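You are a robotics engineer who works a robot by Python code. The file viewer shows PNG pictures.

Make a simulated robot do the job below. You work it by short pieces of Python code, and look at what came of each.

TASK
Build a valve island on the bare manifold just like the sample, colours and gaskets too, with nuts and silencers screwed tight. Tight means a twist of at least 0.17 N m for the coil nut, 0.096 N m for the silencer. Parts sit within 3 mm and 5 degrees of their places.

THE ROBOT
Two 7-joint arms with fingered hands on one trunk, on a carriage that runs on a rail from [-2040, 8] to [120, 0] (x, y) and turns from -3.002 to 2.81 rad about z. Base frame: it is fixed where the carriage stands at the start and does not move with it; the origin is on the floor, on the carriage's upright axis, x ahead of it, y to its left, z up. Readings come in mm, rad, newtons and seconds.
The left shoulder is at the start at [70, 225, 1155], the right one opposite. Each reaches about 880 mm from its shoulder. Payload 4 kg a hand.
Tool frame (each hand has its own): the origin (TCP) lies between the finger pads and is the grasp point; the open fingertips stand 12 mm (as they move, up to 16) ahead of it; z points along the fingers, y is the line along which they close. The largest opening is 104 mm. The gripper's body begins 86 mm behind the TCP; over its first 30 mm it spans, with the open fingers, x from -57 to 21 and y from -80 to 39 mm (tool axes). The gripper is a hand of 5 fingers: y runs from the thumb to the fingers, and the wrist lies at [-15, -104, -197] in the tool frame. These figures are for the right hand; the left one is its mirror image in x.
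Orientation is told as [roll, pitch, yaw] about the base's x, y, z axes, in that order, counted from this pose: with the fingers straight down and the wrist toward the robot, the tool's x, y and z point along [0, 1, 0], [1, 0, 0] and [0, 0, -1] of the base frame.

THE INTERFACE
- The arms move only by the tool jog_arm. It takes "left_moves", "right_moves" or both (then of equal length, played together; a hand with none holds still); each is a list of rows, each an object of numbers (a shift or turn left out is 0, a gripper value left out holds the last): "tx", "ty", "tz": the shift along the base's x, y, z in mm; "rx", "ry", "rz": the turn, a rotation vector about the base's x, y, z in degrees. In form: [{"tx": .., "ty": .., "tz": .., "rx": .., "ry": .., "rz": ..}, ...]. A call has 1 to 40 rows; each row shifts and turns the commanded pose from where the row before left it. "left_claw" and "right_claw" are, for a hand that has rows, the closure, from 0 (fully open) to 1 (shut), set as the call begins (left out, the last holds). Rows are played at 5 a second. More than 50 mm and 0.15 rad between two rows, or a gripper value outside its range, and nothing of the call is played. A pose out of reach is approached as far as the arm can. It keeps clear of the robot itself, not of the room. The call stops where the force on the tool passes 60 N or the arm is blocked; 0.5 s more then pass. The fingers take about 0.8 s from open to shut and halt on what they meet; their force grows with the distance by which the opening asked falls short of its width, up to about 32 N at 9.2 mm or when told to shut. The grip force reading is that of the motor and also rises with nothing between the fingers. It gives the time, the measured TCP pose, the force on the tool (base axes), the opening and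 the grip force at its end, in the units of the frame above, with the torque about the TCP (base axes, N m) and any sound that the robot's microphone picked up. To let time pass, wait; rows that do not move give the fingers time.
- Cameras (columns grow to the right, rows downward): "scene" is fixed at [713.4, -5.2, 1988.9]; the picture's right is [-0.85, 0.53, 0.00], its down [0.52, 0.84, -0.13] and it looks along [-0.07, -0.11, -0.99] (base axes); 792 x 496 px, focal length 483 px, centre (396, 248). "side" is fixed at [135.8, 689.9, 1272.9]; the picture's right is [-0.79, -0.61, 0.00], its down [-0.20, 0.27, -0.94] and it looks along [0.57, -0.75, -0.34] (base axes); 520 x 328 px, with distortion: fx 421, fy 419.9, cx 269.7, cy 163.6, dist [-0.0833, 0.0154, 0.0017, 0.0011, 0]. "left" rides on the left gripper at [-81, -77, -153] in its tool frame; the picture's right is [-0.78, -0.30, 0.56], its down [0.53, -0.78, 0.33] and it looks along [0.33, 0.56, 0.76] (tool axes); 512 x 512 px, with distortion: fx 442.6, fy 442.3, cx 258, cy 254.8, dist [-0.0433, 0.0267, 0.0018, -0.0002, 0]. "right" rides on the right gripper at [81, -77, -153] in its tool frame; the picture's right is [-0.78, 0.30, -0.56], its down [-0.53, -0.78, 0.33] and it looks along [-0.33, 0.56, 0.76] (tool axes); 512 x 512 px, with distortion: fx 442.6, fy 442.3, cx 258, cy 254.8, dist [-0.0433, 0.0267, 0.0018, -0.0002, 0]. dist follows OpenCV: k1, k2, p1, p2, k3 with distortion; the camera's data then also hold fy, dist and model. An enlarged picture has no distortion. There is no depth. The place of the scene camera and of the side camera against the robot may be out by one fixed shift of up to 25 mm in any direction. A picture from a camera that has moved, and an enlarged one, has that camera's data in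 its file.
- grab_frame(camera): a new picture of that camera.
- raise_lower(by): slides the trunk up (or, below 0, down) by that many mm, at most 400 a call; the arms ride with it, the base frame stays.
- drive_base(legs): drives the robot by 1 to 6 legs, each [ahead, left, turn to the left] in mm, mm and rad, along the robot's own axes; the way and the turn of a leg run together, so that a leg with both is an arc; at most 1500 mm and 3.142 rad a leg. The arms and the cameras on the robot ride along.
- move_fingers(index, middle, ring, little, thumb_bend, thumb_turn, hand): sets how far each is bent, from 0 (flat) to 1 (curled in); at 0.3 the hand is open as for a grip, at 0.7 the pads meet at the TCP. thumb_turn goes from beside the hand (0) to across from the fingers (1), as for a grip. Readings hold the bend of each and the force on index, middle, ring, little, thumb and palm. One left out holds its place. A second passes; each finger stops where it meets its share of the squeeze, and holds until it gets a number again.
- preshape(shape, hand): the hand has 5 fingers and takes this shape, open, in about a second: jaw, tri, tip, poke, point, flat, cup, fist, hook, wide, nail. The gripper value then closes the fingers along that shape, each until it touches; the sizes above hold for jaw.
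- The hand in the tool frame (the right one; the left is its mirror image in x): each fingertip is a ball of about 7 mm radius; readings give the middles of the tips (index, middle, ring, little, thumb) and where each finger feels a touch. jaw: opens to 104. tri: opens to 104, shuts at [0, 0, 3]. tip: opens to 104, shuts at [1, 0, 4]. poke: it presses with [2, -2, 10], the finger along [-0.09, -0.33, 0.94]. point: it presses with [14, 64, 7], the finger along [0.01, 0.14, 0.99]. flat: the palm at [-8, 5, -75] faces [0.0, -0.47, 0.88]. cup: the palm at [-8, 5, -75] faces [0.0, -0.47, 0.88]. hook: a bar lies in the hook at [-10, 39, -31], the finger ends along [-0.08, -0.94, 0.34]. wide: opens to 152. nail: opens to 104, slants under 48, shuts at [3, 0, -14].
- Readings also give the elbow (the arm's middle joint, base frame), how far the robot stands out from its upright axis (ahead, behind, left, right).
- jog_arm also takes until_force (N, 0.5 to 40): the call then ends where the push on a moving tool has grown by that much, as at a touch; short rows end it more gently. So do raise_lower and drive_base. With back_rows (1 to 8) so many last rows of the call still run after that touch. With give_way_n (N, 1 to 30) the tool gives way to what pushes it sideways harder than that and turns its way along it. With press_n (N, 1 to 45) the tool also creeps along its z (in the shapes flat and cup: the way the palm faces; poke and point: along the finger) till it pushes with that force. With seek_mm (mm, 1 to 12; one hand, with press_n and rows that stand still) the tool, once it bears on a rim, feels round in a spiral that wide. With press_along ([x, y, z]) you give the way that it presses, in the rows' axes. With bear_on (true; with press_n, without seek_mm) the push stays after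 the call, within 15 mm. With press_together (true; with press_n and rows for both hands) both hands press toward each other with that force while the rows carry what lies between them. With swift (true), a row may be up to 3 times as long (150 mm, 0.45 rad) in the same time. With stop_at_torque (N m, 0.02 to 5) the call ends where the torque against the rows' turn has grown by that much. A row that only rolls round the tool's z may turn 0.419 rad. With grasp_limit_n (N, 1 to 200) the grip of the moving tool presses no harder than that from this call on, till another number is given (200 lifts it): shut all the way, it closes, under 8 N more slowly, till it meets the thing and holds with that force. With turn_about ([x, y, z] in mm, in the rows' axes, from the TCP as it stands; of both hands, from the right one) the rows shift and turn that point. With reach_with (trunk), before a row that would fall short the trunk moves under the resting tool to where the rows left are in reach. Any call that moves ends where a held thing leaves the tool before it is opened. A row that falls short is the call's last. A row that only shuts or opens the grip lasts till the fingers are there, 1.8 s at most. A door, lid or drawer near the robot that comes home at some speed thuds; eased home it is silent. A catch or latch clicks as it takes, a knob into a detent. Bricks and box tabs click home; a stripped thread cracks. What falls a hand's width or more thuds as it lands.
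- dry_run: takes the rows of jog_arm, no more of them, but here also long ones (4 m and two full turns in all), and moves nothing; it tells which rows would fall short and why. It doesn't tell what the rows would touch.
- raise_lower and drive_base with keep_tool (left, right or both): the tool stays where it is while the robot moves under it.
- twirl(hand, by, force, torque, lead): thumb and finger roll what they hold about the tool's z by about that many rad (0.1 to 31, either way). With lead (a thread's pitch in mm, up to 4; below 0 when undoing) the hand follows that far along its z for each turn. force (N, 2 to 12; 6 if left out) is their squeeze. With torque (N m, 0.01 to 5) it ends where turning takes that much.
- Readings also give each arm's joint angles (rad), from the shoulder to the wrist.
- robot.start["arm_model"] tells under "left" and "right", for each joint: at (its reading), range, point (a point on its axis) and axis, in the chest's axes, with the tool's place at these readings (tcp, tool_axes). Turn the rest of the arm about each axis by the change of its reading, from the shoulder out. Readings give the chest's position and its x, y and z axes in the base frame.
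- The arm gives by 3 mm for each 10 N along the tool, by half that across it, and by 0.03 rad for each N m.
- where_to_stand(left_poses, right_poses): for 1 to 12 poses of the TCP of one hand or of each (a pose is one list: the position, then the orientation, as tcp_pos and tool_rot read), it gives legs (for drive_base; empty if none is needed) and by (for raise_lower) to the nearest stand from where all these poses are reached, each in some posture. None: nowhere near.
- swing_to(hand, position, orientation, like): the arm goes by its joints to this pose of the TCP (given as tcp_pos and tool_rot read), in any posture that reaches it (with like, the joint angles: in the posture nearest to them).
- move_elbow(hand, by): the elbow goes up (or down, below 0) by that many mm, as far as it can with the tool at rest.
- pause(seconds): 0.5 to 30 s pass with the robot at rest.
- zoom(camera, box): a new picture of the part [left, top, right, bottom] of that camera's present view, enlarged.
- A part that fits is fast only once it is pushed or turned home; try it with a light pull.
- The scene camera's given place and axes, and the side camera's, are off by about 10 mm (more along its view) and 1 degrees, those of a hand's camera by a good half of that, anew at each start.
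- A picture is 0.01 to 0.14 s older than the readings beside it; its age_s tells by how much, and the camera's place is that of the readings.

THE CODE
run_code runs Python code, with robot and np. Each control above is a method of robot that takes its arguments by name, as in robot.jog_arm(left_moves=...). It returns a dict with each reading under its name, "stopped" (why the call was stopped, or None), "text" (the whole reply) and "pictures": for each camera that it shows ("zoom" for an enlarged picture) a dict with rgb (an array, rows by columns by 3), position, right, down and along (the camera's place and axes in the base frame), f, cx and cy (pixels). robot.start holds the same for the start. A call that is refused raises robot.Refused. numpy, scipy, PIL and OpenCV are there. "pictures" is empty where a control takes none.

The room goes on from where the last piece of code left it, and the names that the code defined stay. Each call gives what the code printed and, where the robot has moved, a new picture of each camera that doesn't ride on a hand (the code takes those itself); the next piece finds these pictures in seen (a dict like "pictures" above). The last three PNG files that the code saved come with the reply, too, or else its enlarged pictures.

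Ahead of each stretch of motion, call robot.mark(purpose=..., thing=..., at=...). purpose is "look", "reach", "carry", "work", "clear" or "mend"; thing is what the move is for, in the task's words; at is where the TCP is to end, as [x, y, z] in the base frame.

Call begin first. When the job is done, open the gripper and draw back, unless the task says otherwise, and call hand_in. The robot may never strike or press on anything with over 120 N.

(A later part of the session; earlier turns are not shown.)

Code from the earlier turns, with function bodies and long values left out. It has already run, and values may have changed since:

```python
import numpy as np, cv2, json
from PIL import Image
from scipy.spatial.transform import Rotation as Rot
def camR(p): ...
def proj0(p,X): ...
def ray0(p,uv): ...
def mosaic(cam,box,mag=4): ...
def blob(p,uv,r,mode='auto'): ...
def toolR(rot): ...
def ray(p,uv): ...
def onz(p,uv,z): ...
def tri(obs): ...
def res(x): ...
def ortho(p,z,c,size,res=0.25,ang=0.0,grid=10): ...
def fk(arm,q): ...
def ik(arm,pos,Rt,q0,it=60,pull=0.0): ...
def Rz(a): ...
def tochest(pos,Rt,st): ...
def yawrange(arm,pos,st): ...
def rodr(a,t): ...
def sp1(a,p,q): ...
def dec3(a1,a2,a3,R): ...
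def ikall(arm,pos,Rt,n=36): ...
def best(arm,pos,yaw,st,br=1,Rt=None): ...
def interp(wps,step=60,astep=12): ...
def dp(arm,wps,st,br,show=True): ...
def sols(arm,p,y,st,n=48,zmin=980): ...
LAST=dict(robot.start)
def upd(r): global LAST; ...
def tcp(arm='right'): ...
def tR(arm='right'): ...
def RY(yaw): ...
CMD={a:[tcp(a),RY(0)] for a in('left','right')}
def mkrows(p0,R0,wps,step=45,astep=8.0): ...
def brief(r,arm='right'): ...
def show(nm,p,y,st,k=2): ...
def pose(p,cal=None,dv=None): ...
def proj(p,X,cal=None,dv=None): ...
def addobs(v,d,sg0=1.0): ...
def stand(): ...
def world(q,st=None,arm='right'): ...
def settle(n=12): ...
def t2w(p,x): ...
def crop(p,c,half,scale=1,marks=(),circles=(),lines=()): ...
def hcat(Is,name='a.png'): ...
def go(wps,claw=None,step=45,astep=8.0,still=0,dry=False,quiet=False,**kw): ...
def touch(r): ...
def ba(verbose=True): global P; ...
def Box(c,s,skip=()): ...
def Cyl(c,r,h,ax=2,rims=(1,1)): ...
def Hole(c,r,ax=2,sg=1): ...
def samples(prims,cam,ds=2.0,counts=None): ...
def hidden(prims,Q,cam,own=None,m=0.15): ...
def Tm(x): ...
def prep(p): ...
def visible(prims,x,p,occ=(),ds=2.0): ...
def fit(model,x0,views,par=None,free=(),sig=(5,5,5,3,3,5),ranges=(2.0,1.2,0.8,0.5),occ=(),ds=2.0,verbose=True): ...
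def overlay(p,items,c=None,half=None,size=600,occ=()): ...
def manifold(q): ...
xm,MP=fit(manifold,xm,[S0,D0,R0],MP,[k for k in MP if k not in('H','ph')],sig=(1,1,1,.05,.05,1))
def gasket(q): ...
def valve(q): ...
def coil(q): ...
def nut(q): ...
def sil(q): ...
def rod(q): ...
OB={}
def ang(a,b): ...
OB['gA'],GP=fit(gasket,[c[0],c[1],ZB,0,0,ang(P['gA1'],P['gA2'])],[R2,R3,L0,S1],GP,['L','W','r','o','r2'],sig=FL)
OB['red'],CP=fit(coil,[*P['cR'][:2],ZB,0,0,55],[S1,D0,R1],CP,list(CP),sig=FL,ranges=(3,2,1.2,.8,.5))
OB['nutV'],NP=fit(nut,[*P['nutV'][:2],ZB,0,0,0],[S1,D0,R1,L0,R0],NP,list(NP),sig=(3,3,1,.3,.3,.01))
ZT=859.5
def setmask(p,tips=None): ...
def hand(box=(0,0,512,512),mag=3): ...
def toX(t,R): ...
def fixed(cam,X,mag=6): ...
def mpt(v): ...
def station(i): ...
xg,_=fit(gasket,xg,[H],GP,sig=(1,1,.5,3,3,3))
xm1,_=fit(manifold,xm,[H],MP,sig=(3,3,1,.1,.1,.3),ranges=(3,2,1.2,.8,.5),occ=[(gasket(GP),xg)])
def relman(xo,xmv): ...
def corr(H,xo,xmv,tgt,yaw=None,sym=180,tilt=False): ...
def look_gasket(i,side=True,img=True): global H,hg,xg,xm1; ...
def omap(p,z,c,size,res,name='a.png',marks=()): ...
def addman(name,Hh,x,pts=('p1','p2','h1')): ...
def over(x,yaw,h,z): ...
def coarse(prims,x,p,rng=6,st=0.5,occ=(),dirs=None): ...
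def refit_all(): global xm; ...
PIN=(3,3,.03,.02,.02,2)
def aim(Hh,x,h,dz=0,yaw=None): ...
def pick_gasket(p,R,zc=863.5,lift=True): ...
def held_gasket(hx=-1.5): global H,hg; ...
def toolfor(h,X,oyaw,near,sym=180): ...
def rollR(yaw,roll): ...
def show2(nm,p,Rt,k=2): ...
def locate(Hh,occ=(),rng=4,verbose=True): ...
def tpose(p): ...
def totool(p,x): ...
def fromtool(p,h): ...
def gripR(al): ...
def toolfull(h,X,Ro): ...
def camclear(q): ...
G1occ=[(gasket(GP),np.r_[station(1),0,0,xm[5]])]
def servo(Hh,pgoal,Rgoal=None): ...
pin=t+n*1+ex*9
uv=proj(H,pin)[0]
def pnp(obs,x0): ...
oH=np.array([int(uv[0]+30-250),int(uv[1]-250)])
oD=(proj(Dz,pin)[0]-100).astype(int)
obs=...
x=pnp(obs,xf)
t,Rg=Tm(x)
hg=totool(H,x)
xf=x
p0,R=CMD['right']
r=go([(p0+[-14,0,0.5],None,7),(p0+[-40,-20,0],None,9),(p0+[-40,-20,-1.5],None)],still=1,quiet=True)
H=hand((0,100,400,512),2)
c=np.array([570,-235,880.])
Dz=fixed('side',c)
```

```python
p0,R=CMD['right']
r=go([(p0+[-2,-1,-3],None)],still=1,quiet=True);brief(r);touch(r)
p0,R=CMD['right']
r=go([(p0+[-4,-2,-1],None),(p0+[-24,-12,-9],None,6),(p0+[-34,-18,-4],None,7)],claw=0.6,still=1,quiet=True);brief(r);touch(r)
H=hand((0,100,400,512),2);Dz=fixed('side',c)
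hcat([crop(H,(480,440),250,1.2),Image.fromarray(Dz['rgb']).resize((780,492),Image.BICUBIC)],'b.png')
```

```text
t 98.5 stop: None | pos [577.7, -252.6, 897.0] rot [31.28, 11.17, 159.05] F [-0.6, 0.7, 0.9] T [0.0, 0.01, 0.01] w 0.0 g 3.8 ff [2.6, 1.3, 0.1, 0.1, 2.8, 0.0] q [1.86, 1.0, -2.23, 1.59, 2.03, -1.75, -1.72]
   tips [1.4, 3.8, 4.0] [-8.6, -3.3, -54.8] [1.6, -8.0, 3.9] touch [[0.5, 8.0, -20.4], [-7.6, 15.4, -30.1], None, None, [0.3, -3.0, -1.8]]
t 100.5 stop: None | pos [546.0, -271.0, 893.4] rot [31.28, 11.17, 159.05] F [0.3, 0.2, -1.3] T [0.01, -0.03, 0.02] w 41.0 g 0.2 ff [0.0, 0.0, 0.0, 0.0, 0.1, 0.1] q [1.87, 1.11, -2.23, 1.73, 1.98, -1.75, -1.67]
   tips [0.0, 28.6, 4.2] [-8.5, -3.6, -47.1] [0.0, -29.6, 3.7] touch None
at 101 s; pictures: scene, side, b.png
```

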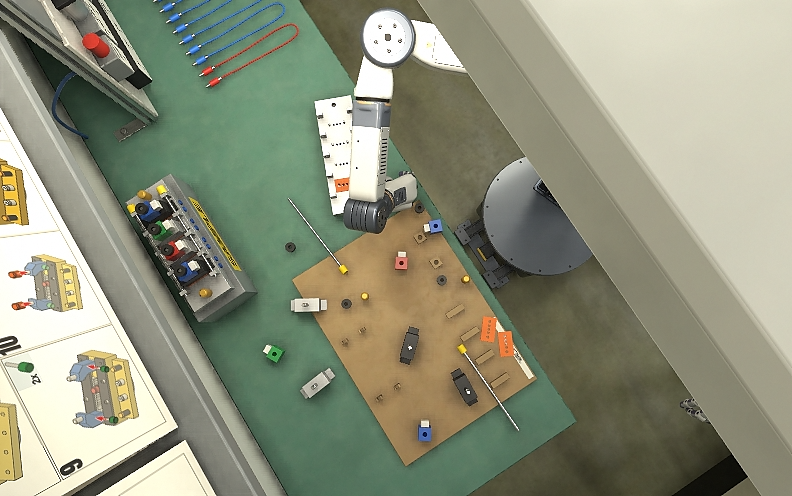

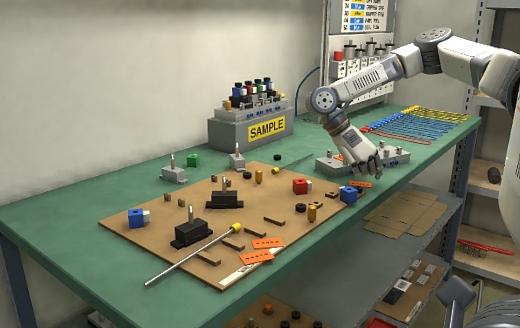

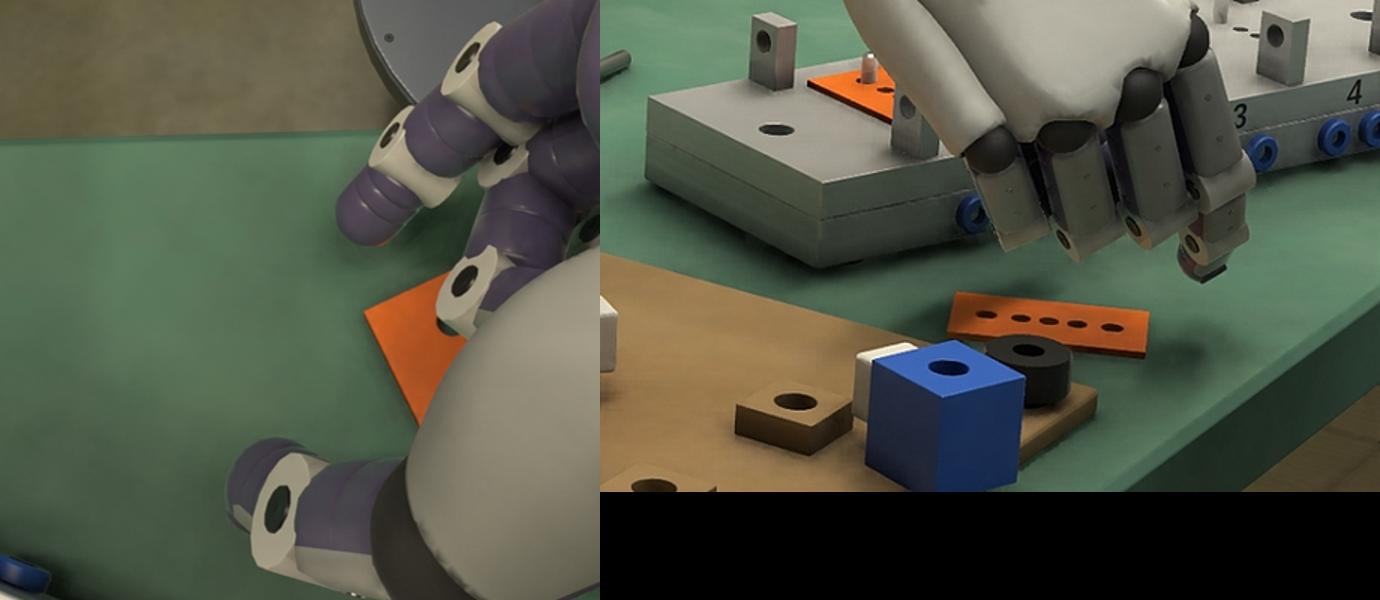

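```python
a_,b_=onz(Dz,(np.array([[986,315],[1112,328]])-[600,0])/1.5,ZT+2);c=(a_+b_)/2
x,_=fit(gasket,[c[0],c[1],ZT,0,0,ang(a_,b_)],[Dz],GP,sig=(3,3,.02,.02,.02,5));OB['gB']=x
yw=(x[5]+90)%180;print(yw)
def nailR(yaw): return rollR(yaw,-5)@Rot.from_euler('x',-0.6,degrees=True).as_matrix()
Rn=nailR(yw);print(Rn@[0,1,0])
pb=np.r_[x[:2],ZT]-Rn@[-1.5,-2,-6.6]+[0,0,24];print(pb)
show2('pick',pb,Rn)
p0,R=CMD['right']
wp=[((pb+p0)/2+[0,0,14],rollR((159+yw)/2,-18)),(pb+[0,0,8],Rn)]
go(wp,dry=True)
robot.mark(purpose='mend',thing='gasket',at=[float(a) for a in pb])
r=go(wp,quiet=True);brief(r)
r=upd(robot.preshape(shape='nail',hand='right'));brief(r)
r=go([(pb-[0,0,8],None)],claw=0.6,step=6,still=1,quiet=True);brief(r);touch(r)
H=hand((60,180,400,512),3)
x=coarse(gasket(GP),x,H);x,_=fit(gasket,x,[H],GP,sig=PIN);print(x-OB['gB'],totool(H,x)[0])
overlay(H,[(gasket(GP),x)],size=500).save('a.png')
```

```text
fit [ 552.28 -238.77  859.5     0.      0.   -157.06] sd [0.09 0.14 0.02 0.02 0.02 0.42] n [171] inl 0.96 {}
112.94189393292419
[-0.39  0.92  0.01]
[ 549.57 -237.67  877.08]
pick 0.64 [ 0.51  1.48 -0.7   1.78  2.12 -1.37 -1.45] [ 353. -491. 1127.]
pick 0.51 [ 0.13  1.36 -0.21  1.78  2.01 -1.49 -1.38] [ 346. -488. 1086.]
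8 every row is in reach

t 102.5 stop: None | pos [548.5, -239.2, 885.6] rot [5.1, -0.63, 113.16] F [0.2, -0.2, 0.1] T [0.02, -0.01, 0.03] w 41.0 g 0.1 ff [0.0, 0.0, 0.0, 0.0, 0.0, 0.0] q [1.83, 1.5, -2.07, 1.78, 2.22, -1.31, -1.5]
t 103.4 stop: None | pos [548.9, -239.2, 885.5] rot [5.04, -0.86, 113.27] F [-0.1, -0.3, -0.5] T [0.0, -0.02, 0.0] w 98.1 g 0.1 ff [0.0, 0.0, 0.0, 0.1, 0.0, 0.0] q [1.83, 1.5, -2.07, 1.77, 2.22, -1.32, -1.5]
t 104.8 stop: None | pos [550.0, -238.8, 869.9] rot [5.04, -0.86, 113.27] F [-0.1, 0.2, 0.0] T [-0.02, 0.01, 0.0] w 50.2 g 4.6 ff [0.0, 0.0, 0.0, 0.1, 0.0, 0.1] q [1.79, 1.48, -2.09, 1.76, 2.23, -1.28, -1.53]
   tips [0.9, 29.6, -12.0] [-8.5, -2.8, -49.1] [0.8, -29.8, -12.4] touch None
fit [ 552.22 -240.13  859.5    -0.     -0.   -156.78] sd [0.03 0.04 0.03 0.03 0.02 0.12] n [153] inl 0.90 {}
[-0.06 -1.36  0.   -0.01 -0.    0.27] [-2.63 -2.13  8.68]
at 105 s; pictures: scene, side, a.png
```

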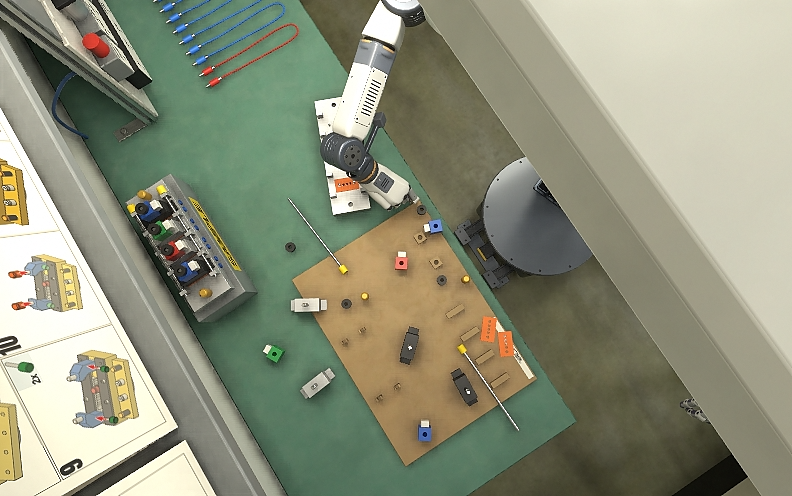

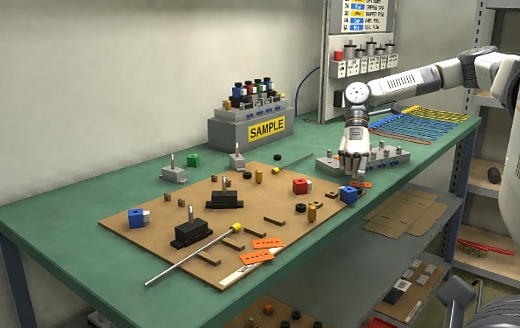

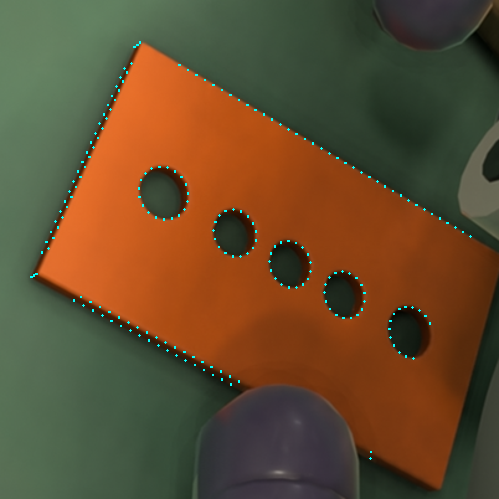

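```python
Sz=fixed('scene',np.array([530,-170,875.]));Dz=fixed('side',np.array([530,-190,875.]))
xn=coarse(nut(NP),OB['nutE'],Sz,14,1);xn,_=fit(nut,xn,[Sz,Dz],NP,sig=(3,3,1,3,3,.01));print(xn-OB['nutE'])
xb,_=fit(coil,OB['b1'],[Sz,Dz],CP,sig=(3,3,1,3,3,3));print(xb-OB['b1'])
hcat([crop(Sz,(396,248),200,1.3),crop(Dz,(260,163),130,2)])
```

```text
fit [ 523.98 -165.28  867.75   -1.07    0.71    0.  ] sd [0.13 0.14 0.1  0.61 0.54 0.01] n [110, 75] inl 0.89 {}
[-2.31  6.3   0.15 -0.34 -0.23  0.  ]
fit [ 520.8  -112.35  867.43   -0.12    0.09  157.74] sd [0.09 0.09 0.06 0.22 0.19 0.24] n [186, 168] inl 0.93 {}
[ 0.03 -0.04  0.01  0.    0.04  0.01]
at 105 s; pictures: a.png
```

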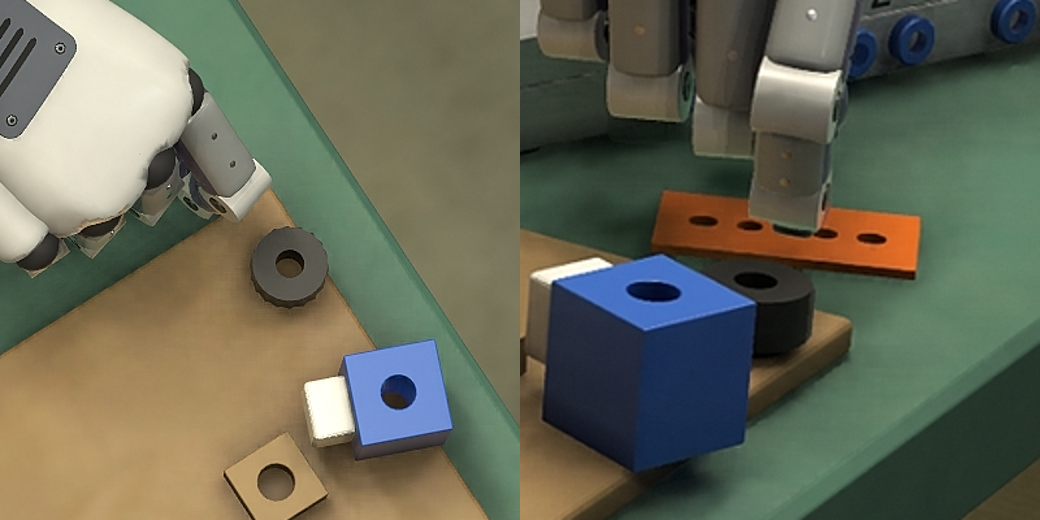

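```python
OB['nutE']=xn
p0,R=CMD['right']
r=go([(p0+R@[-1.1,-0.6,12.6],None)],step=13,claw=0.6,quiet=True);brief(r)
r=go([],still=6,press_n=4,quiet=True);brief(r);touch(r)
```

```text
t 105.6 stop: None | pos [549.7, -240.2, 858.0] rot [5.04, -0.86, 113.27] F [-0.1, -0.5, -0.7] T [0.02, -0.03, 0.0] w 41.7 g 0.0 ff [0.1, 0.0, 0.0, 0.0, 0.1, 0.1] q [1.76, 1.48, -2.1, 1.75, 2.23, -1.25, -1.56]
t 107.0 stop: None | pos [548.0, -240.8, 853.6] rot [5.1, -0.63, 113.27] F [0.0, -1.6, 4.8] T [-0.13, -0.08, 0.02] w 41.6 g 0.0 ff [0.0, 0.0, 0.1, 0.0, 4.9, 0.0] q [1.75, 1.47, -2.1, 1.74, 2.23, -1.24, -1.56]
   tips [0.8, 26.8, -13.3] [-9.2, -3.1, -47.6] [1.5, -28.0, -14.8] touch [None, None, None, None, [-2.0, -26.7, -6.5]]
at 107 s; pictures: scene, side
```

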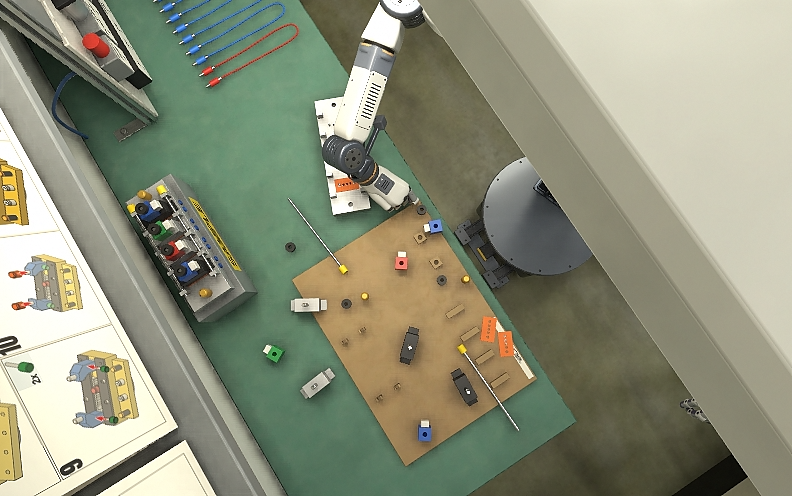

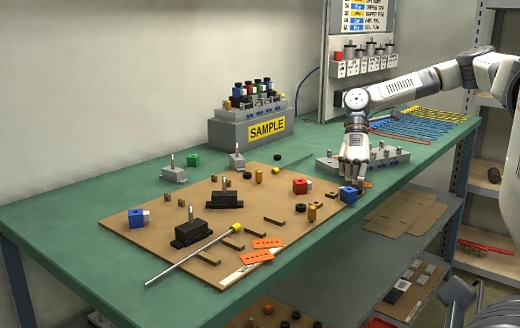

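```python
p0,R=CMD['right']
Rn=R@Rot.from_euler('x',1.2,degrees=True).as_matrix()
r=go([(p0+[0,0,-0.5],Rn)],still=3,press_n=4,quiet=True);brief(r);touch(r)
```

```text
t 108.4 stop: None | pos [548.0, -240.0, 852.9] rot [4.81, 0.57, 113.22] F [0.4, -2.0, 5.4] T [0.01, 0.02, -0.04] w 41.3 g 0.0 ff [2.7, 0.0, 0.0, 0.0, 2.2, 0.0] q [1.75, 1.48, -2.09, 1.76, 2.2, -1.23, -1.54]
   tips [0.8, 26.8, -13.3] [-9.2, -3.1, -47.6] [0.4, -29.3, -14.8] touch [[4.9, 24.2, -6.9], None, None, None, [-3.2, -23.0, -6.7]]
at 108 s; pictures: scene, side
```

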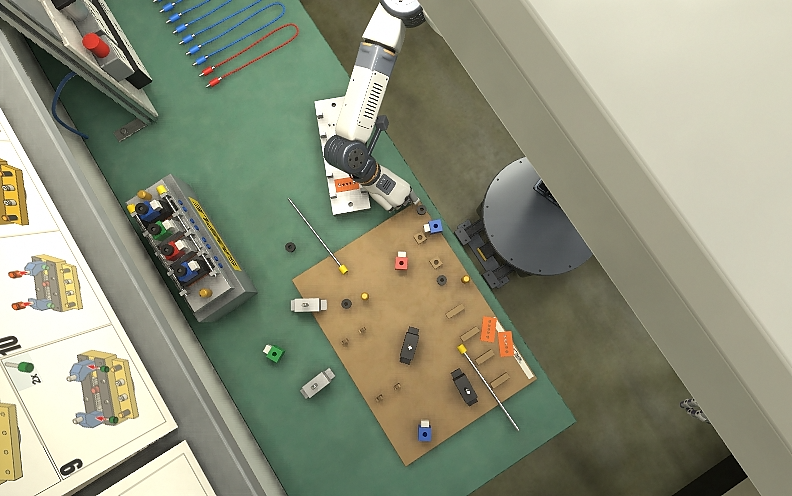

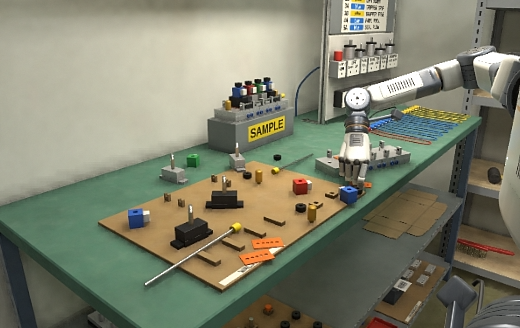

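```python
r=go([],still=4,claw=1.0,press_n=4,grasp_limit_n=5,quiet=True);brief(r);touch(r)
r=go([(CMD['right'][0]+[0,0,16],None)],step=8,grasp_limit_n=3,quiet=True);brief(r);touch(r)
def held_gasket(hx=-1.5):
    global hg,H
    H=hand((130,230,350,450),3);yaw=np.degrees(np.arctan2(H['tR'][1,0],H['tR'][0,0]))
    x=coarse(gasket(GP),[*t2w(H,[hx,-1.8,-6.4])[0],0,0,yaw],H,4)
    x,_=fit(gasket,x,[H],GP,sig=(3,3,.5,3,5,5));hg=totool(H,x);print('in hand',hg[0])
    return x
x=held_gasket();Dz=fixed('side',x[:3])
hcat([overlay(H,[(gasket(GP),x)],size=500),crop(Dz,proj(Dz,x[:3])[0],70,500/140)])
```

```text
t 109.7 stop: None | pos [548.8, -241.1, 852.0] rot [4.81, 0.46, 113.22] F [-0.2, -2.0, 5.0] T [-0.01, -0.01, -0.05] w 26.9 g 4.7 ff [6.0, 0.0, 0.0, 0.1, 8.3, 0.1] q [1.75, 1.48, -2.09, 1.76, 2.2, -1.23, -1.54]
   tips [3.1, 19.8, -13.9] [-8.7, -2.8, -49.8] [2.0, -22.4, -15.3] touch [[1.0, 14.3, -7.6], None, None, None, [-0.8, -16.3, -7.0]]
t 110.7 stop: None | pos [548.5, -238.6, 866.5] rot [4.87, 0.46, 113.39] F [0.5, -0.3, 0.4] T [0.0, 0.01, 0.02] w 26.1 g 3.0 ff [3.6, 0.1, 0.0, 0.0, 3.8, 0.0] q [1.77, 1.49, -2.07, 1.78, 2.2, -1.26, -1.52]
   tips [2.0, 20.1, -13.1] [-8.6, -2.8, -53.6] [0.9, -22.9, -14.0] touch [[-0.7, 14.3, -8.2], None, None, None, [-0.5, -17.2, -6.5]]
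fit [ 551.83 -240.08  874.     -0.84    2.12 -157.82] sd [0.06 0.23 0.35 0.39 0.4  0.18] n [120] inl 0.89 {}
in hand [-2.44 -1.23 -6.66]
at 111 s; pictures: scene, side, a.png
```

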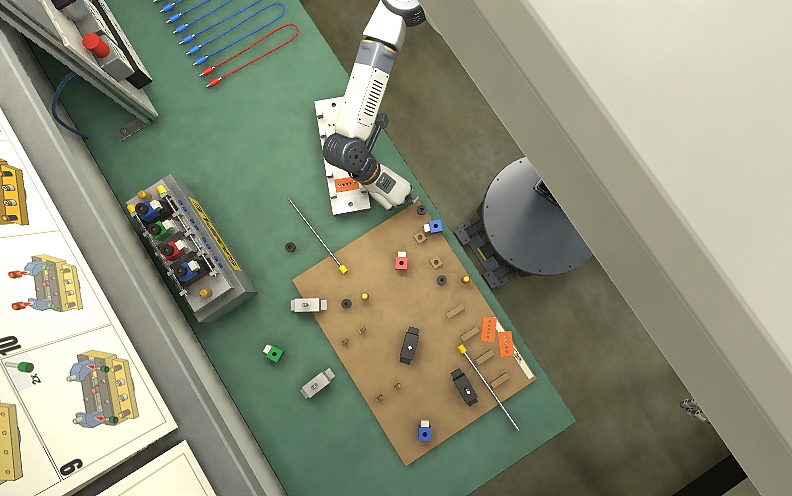

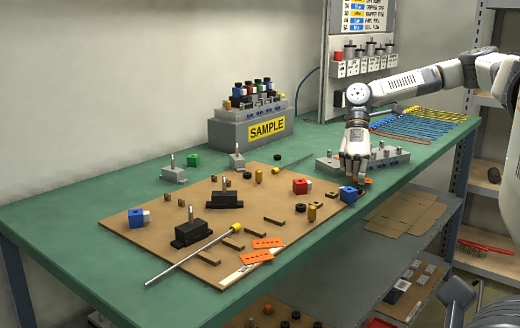

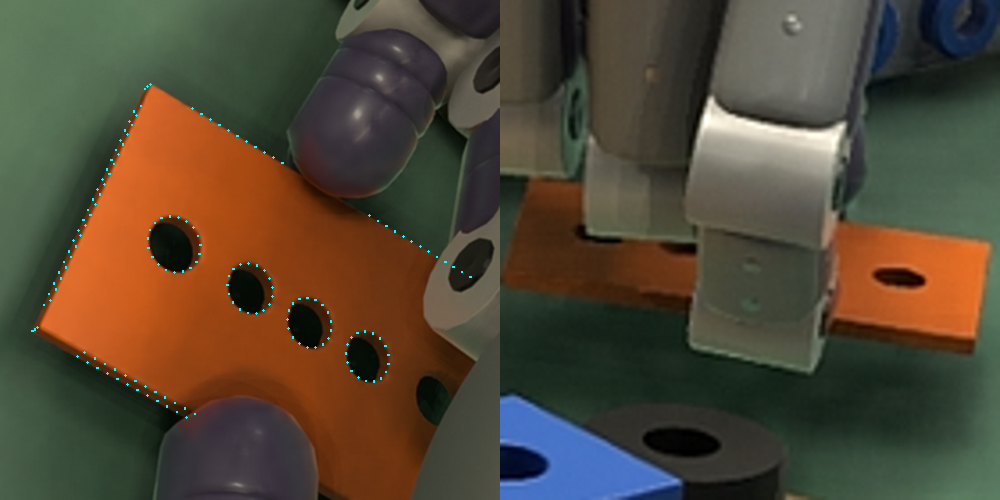

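```python
def place_pose(i,h):
    Rc=CMD['right'][1];Ro=Rc@hg[1];y0=np.degrees(np.arctan2(Ro[1,0],Ro[0,0]))
    Rn=Rz(np.radians((xm[5]+180-y0+180)%360-180))@Rc
    return station(i)+[0,0,h]-Rn@hg[0],Rn
def slerp(Ra,Rb,t): return Rot.from_rotvec(Rot.from_matrix(Rb@Ra.T).as_rotvec()*t).as_matrix()@Ra
p0,R=CMD['right'];p,Rn=place_pose(2,17.5);print(p)
robot.mark(purpose='carry',thing='gasket',at=[float(p[0]),float(p[1]),885])
wp=[((552,-268,900),slerp(R,Rn,.33)),((570,-320,919),slerp(R,Rn,.7)),(p+[-4,2,17],Rn),(p,Rn,18)]
r=go(wp,still=1,quiet=True);brief(r);touch(r)
def look_gasket(i,img=True):
    global hg,xg,xm1,H
    H=hand((0,60,400,512),3)
    placed=[(gasket(GP),np.r_[station(j),0,0,xm[5]]) for j in range(1,i)]
    locate(H,[(gasket(GP),fromtool(H,hg))]+placed,verbose=True);xm1=xm
    Dz=fixed('side',fromtool(H,hg)[:3])
    xg,_=fit(gasket,fromtool(H,hg),[H,Dz],GP,sig=(1,1,.5,3,3,3),ranges=(2,1.5,1,.7,.5),occ=[(manifold(MP),xm)],verbose=False);hg=totool(H,xg)
    print('gasket rel. station',relman(xg,xm)-[0,(2.5-i)*50,0,0,0,0],'in hand',hg[0])
    if img: hcat([overlay(H,[(gasket(GP),xg)],size=500),overlay(Dz,[(gasket(GP),xg)],size=500)])
if not r['stopped']: look_gasket(2)
```

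```text
[ 619.17 -355.15  899.99]
t 112.8 stop: None | pos [619.0, -354.5, 898.7] rot [4.76, 0.46, 68.7] F [-0.5, 0.5, -0.2] T [-0.02, -0.01, -0.01] w 26.2 g 3.3 ff [3.6, 0.1, 0.0, 0.0, 3.8, 0.1] q [1.78, 1.7, -1.93, 1.56, 2.16, -1.16, -1.12]
   tips [2.0, 20.1, -13.1] [-8.6, -2.8, -53.6] [0.9, -22.9, -14.0] touch [[-0.9, 15.4, -8.0], None, None, None, [-1.6, -17.1, -7.0]]
view shift [-0.62 -0.09  0.57] [-0.02 -0.01 -0.04] true tcp [ 619.3  -353.41  899.32] cmd [ 619.17 -355.15  899.99]
gasket rel. station [  -0.16    1.43   16.76   -0.45    3.08 -178.84] in hand [-2.84 -1.45 -6.62]
at 113 s; pictures: scene, side, a.png
```

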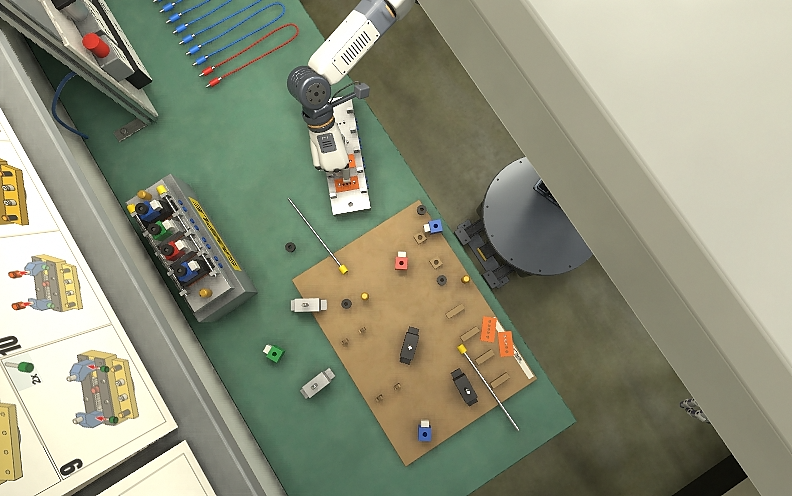

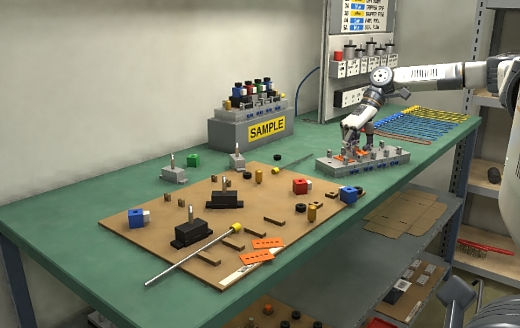

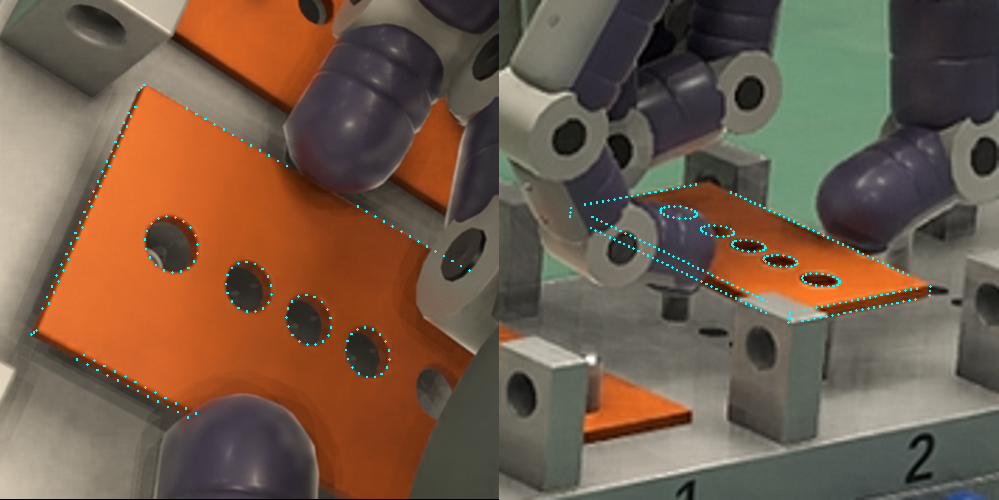

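```python
def lower_gasket(i,hend=1.5):
    rel=relman(xg,xm)-[0,(2.5-i)*50,0,0,0,0];dy=-((rel[5]+90)%180-90)
    p0,R=CMD['right'];d=Rz(np.radians(xm[5]))@np.array([-rel[0],-rel[1],0])*1.15;Rn=Rz(np.radians(dy))@R
    d+=(R-Rn)@hg[0]*[1,1,0]
    r=go([(p0+d+[0,0,-(rel[2]-15)],Rn),(p0+d+[0,0,-(rel[2]-hend)],Rn,2.8)],until_force=2.0,quiet=True);brief(r);touch(r)
lower_gasket(2);look_gasket(2)
```

```text
t 114.8 stop: stopped in row 6 (right hand): the force on the tool changed by as much as was asked; the commanded pose now lies on the row's line, as far along as the tool got | pos [618.8, -355.9, 886.6] rot [4.64, 0.4, 67.72] F [-0.7, 0.4, 0.6] T [0.0, -0.05, 0.0] w 26.2 g 3.1 ff [3.7, 0.0, 0.2, 0.1, 3.9, 0.1] q [1.76, 1.7, -1.95, 1.57, 2.17, -1.11, -1.14]
   tips [2.0, 20.1, -13.1] [-8.6, -2.8, -53.6] [0.9, -22.9, -14.0] touch [[-1.7, 15.1, -8.3], None, None, None, [-2.0, -16.6, -6.7]]
view shift [0.15 1.   0.07] [-0.02 -0.08 -0.02] true tcp [ 618.85 -354.47  886.42] cmd [ 618.8 -355.9  886.6]
gasket rel. station [  -0.23    0.24    3.86   -0.76    3.67 -179.67] in hand [-2.84 -1.43 -6.6 ]
at 115 s; pictures: scene, side, a.png
```

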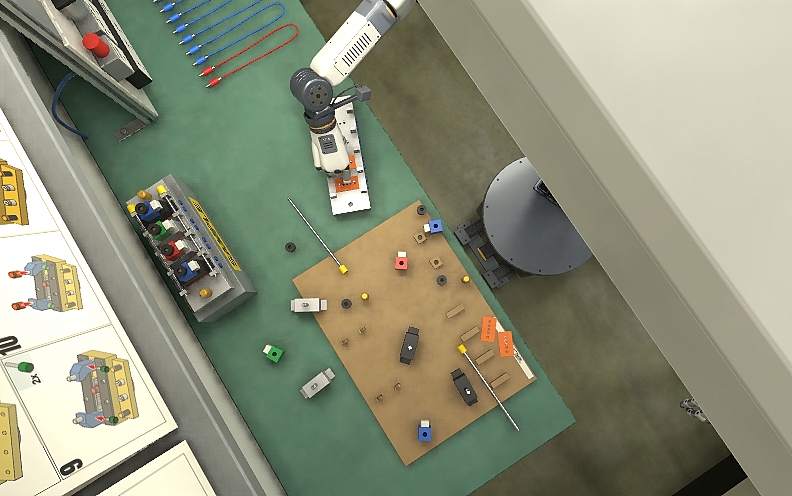

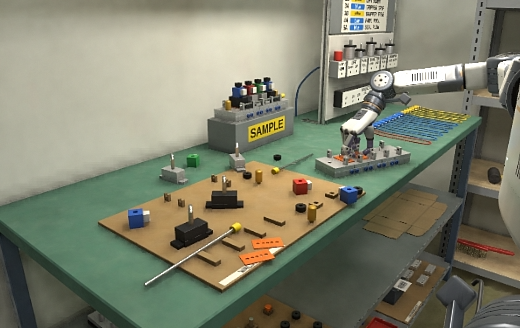

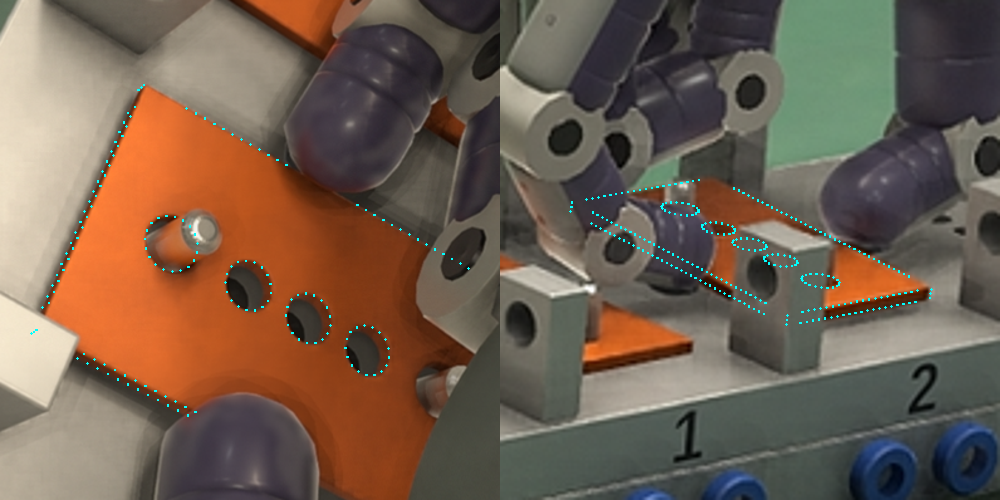

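```python
def nailR(yaw,pitch=0.5): return rollR(yaw,-5)@Rot.from_euler('x',pitch,degrees=True).as_matrix()
Rn=nailR(OB['gD'][5]-90,0.8)
pb=OB['gD'][:3]-Rn@[1.7,-1,-6.6]+[0,0,20];print(pb)
p0,R=CMD['right']
wp=[(p0+[0,0,14],None,14),(p0+[3,8,48],None),((660,-200,965),slerp(R,Rn,.3)),((620,0,965),slerp(R,Rn,.65)),((pb[0]+8,pb[1]-25,950),Rn),(pb+[0,0,25],Rn),(pb,Rn,25)]
go(wp,dry=True)
```

```text
[531.89 202.23 880.77]
19 every row is in reach
at 115 s; pictures: scene, side
```

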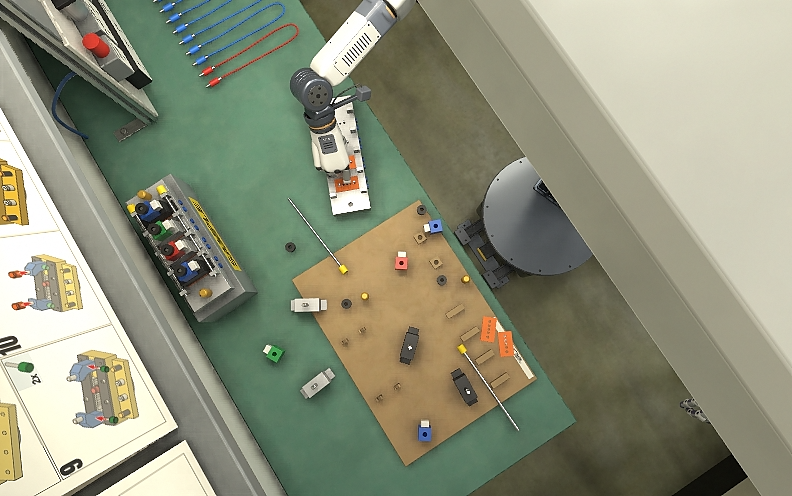

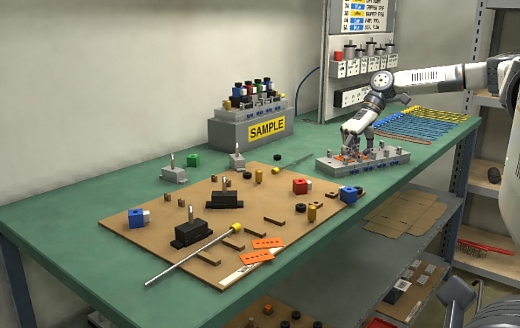

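```python
robot.mark(purpose='clear',thing='gasket',at=[float(p0[0]),float(p0[1]),900])
r=go([],still=1,claw=0.63,quiet=True)
robot.mark(purpose='reach',thing='gasket',at=[float(pb[0]),float(pb[1]),861])
r=go(wp,still=1,quiet=True);brief(r);touch(r)
H=hand((60,180,400,512),3)
x=coarse(gasket(GP),OB['gD'],H,4);x,_=fit(gasket,x,[H],GP,sig=(3,3,.02,.02,.02,2));print(x-OB['gD'],totool(H,x)[0])
Dz=fixed('side',station(2))
hcat([overlay(H,[(gasket(GP),x)],half=330,size=600),crop(Dz,(260,163),150,2)])
```

```text
t 120.5 stop: None | pos [533.2, 202.7, 879.0] rot [5.33, 0.74, -27.1] F [0.0, 0.5, 0.4] T [-0.02, 0.01, 0.02] w 37.8 g 0.0 ff [0.1, 0.0, 0.0, 0.1, 0.0, 0.0] q [1.6, 0.07, -1.84, 1.67, 1.11, -1.74, 2.48]
   tips [1.0, 26.5, -12.8] [-9.2, -4.0, -46.6] [2.5, -26.6, -15.0] touch None
fit [533.09 203.19 867.52  -0.62   0.1   62.56] sd [0.03 0.04 0.05 0.03 0.02 0.13] n [159] inl 0.67 {}
[ 1.5  -0.45  0.01 -0.01  0.   -0.09] [-0.85  0.47 12.18]
at 120 s; pictures: scene, side, a.png
```

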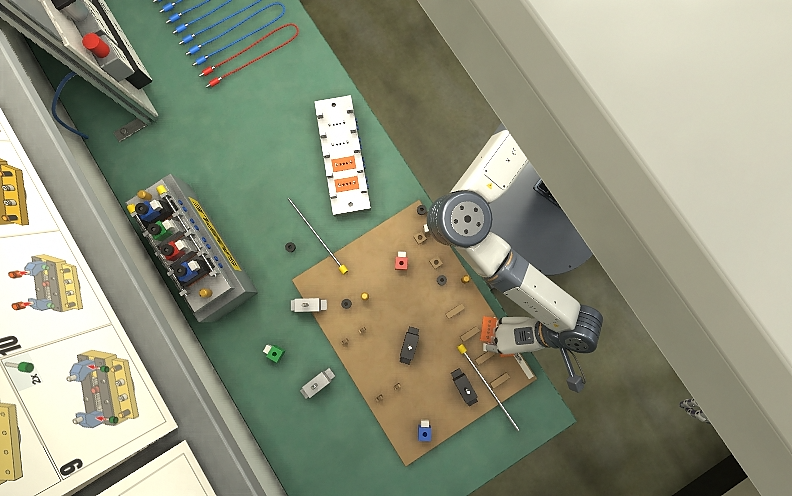

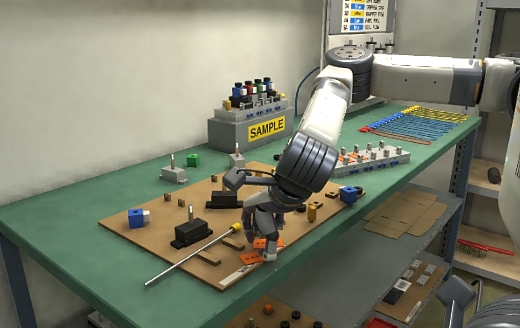

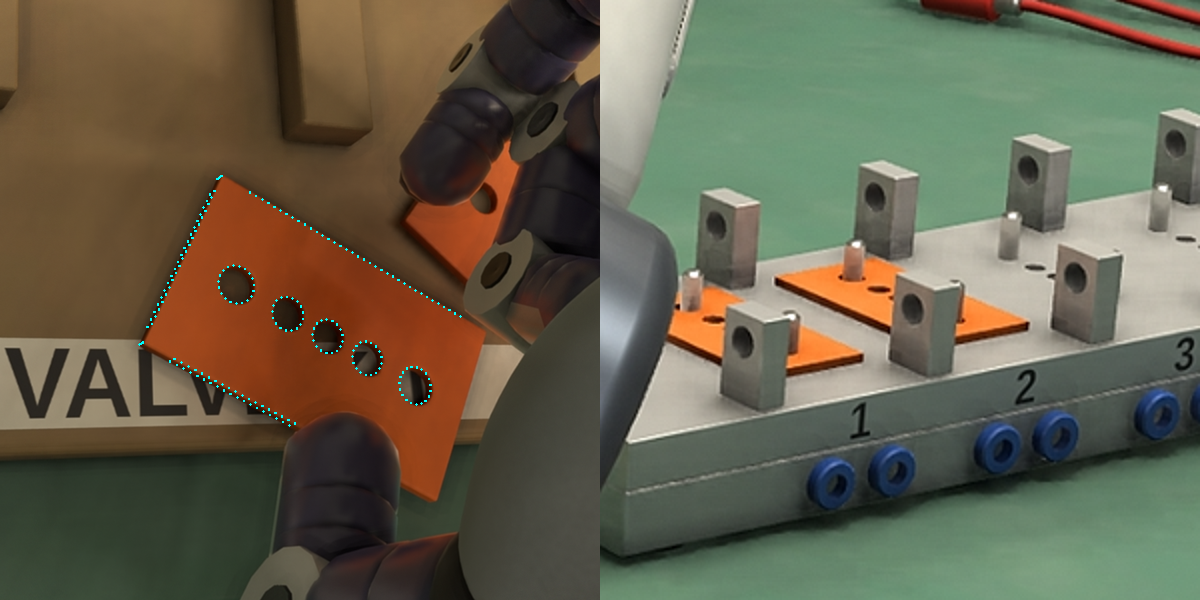

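```python
h=totool(H,x)[0];p0,R=CMD['right']
d=h-[1.7,2.5,-6.6+2.5]
r=go([(p0+R@[d[0],d[1],d[2]*0.4],None),(p0+R@d,None)],step=12,quiet=True);brief(r)
r=go([],still=6,press_n=2.5,quiet=True);brief(r);touch(r)
H=hand((130,200,380,450),3)
x=coarse(gasket(GP),OB['gD'],H,4);x,_=fit(gasket,x,[H],GP,sig=(3,3,1,.02,.02,2));print(x-OB['gD'],totool(H,x)[0])
Dz=fixed('side',x[:3])
hcat([overlay(H,[(gasket(GP),x)],half=300,size=600),crop(Dz,(260,163),150,2)])
```

```text
t 121.2 stop: None | pos [529.7, 201.7, 864.9] rot [5.27, 0.74, -27.1] F [-0.2, -0.4, -0.5] T [-0.01, 0.0, 0.0] w 37.8 g 0.1 ff [0.0, 0.0, 0.0, 0.0, 0.0, 0.0] q [1.57, 0.06, -1.86, 1.66, 1.08, -1.73, 2.49]
t 123.0 stop: None | pos [530.3, 202.5, 859.7] rot [5.27, 0.74, -27.1] F [0.7, 0.6, 0.0] T [-0.03, -0.04, 0.05] w 38.5 g 0.1 ff [0.5, 0.1, 0.0, 0.1, 0.0, 0.0] q [1.57, 0.06, -1.86, 1.66, 1.08, -1.73, 2.5]
   tips [2.5, 25.6, -14.2] [-9.2, -4.0, -46.6] [2.5, -26.6, -15.0] touch [[4.3, 24.6, -8.4], None, None, None, None]
fit [532.57 205.01 867.94  -0.62   0.1   62.66] sd [0.07 0.11 0.22 0.02 0.02 0.11] n [161] inl 0.92 {}
[ 0.98  1.37  0.43 -0.   -0.    0.01] [ 2.92  1.51 -7.34]
at 123 s; pictures: scene, side, a.png
```

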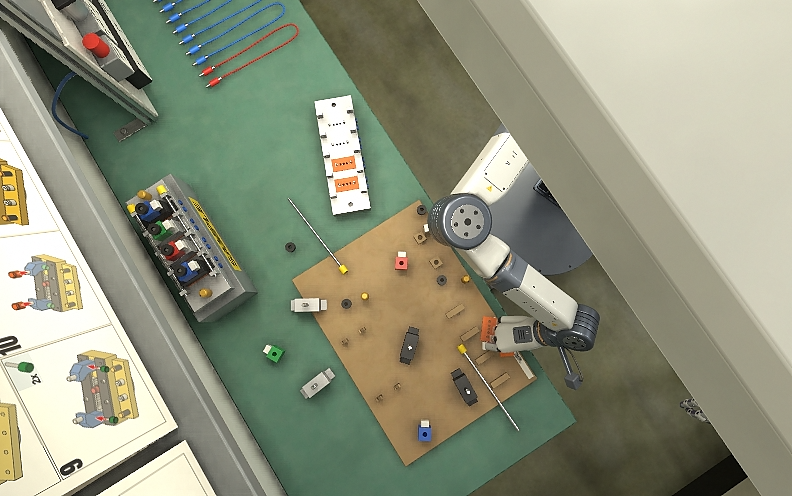

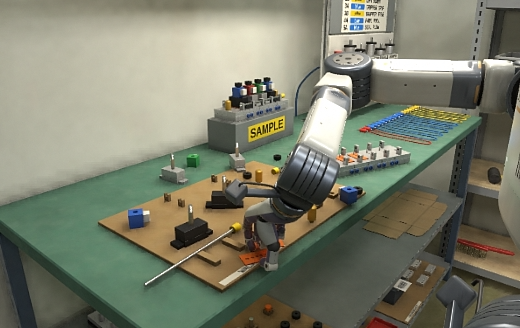

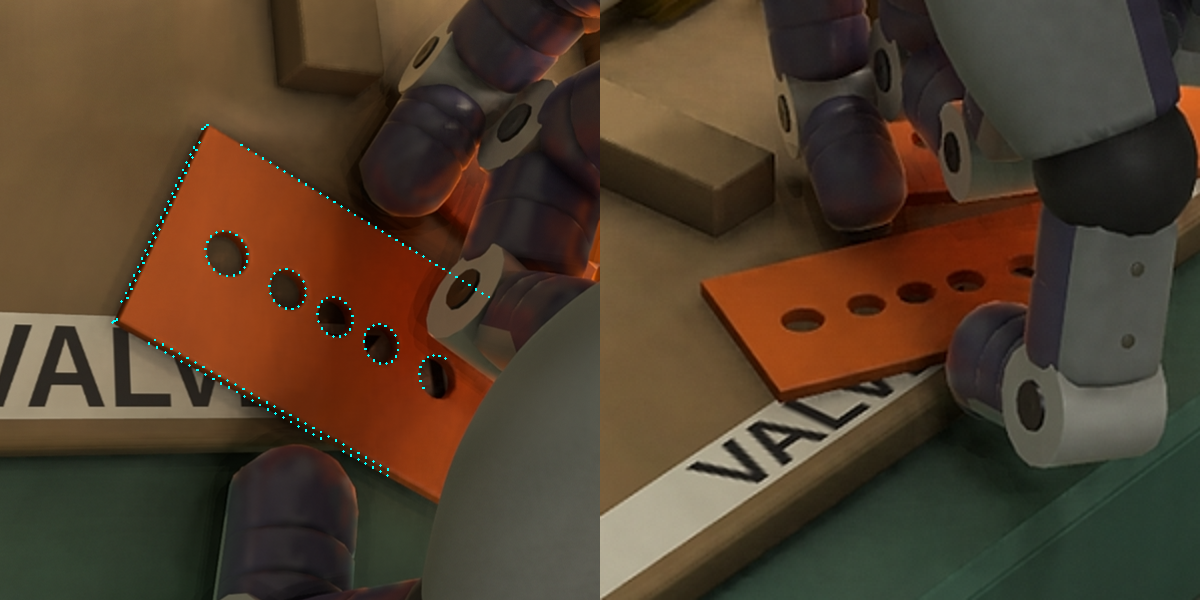

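```python
r=go([],still=4,claw=1.0,press_n=3,grasp_limit_n=5,quiet=True);brief(r);touch(r)
H=hand((130,200,380,450),3)
x=coarse(gasket(GP),OB['gD'],H,4);x,_=fit(gasket,x,[H],GP,sig=(3,3,1,3,3,2));print(x-OB['gD'],totool(H,x)[0])
Dz=fixed('side',x[:3])
hcat([overlay(H,[(gasket(GP),x)],half=300,size=600),crop(Dz,(260,163),150,2)])
```

```text
t 124.9 stop: None | pos [530.0, 202.4, 860.2] rot [5.33, 0.74, -27.1] F [0.1, 0.1, 2.4] T [-0.01, -0.02, -0.02] w 26.9 g 5.1 ff [6.1, 0.0, 0.0, 0.0, 5.4, 0.1] q [1.57, 0.06, -1.86, 1.66, 1.08, -1.73, 2.5]
   tips [3.1, 20.1, -13.8] [-9.1, -3.1, -56.7] [1.7, -21.9, -15.0] touch [[-1.6, 15.1, -7.8], None, None, None, [-0.8, -17.6, -7.0]]
fit [530.03 206.33 867.72  -1.03  -0.42  63.6 ] sd [0.09 0.16 0.28 0.31 0.31 0.14] n [137] inl 0.96 {}
[-1.56  2.69  0.21 -0.42 -0.52  0.95] [ 3.2  -1.17 -6.59]
at 125 s; pictures: scene, side, a.png
```

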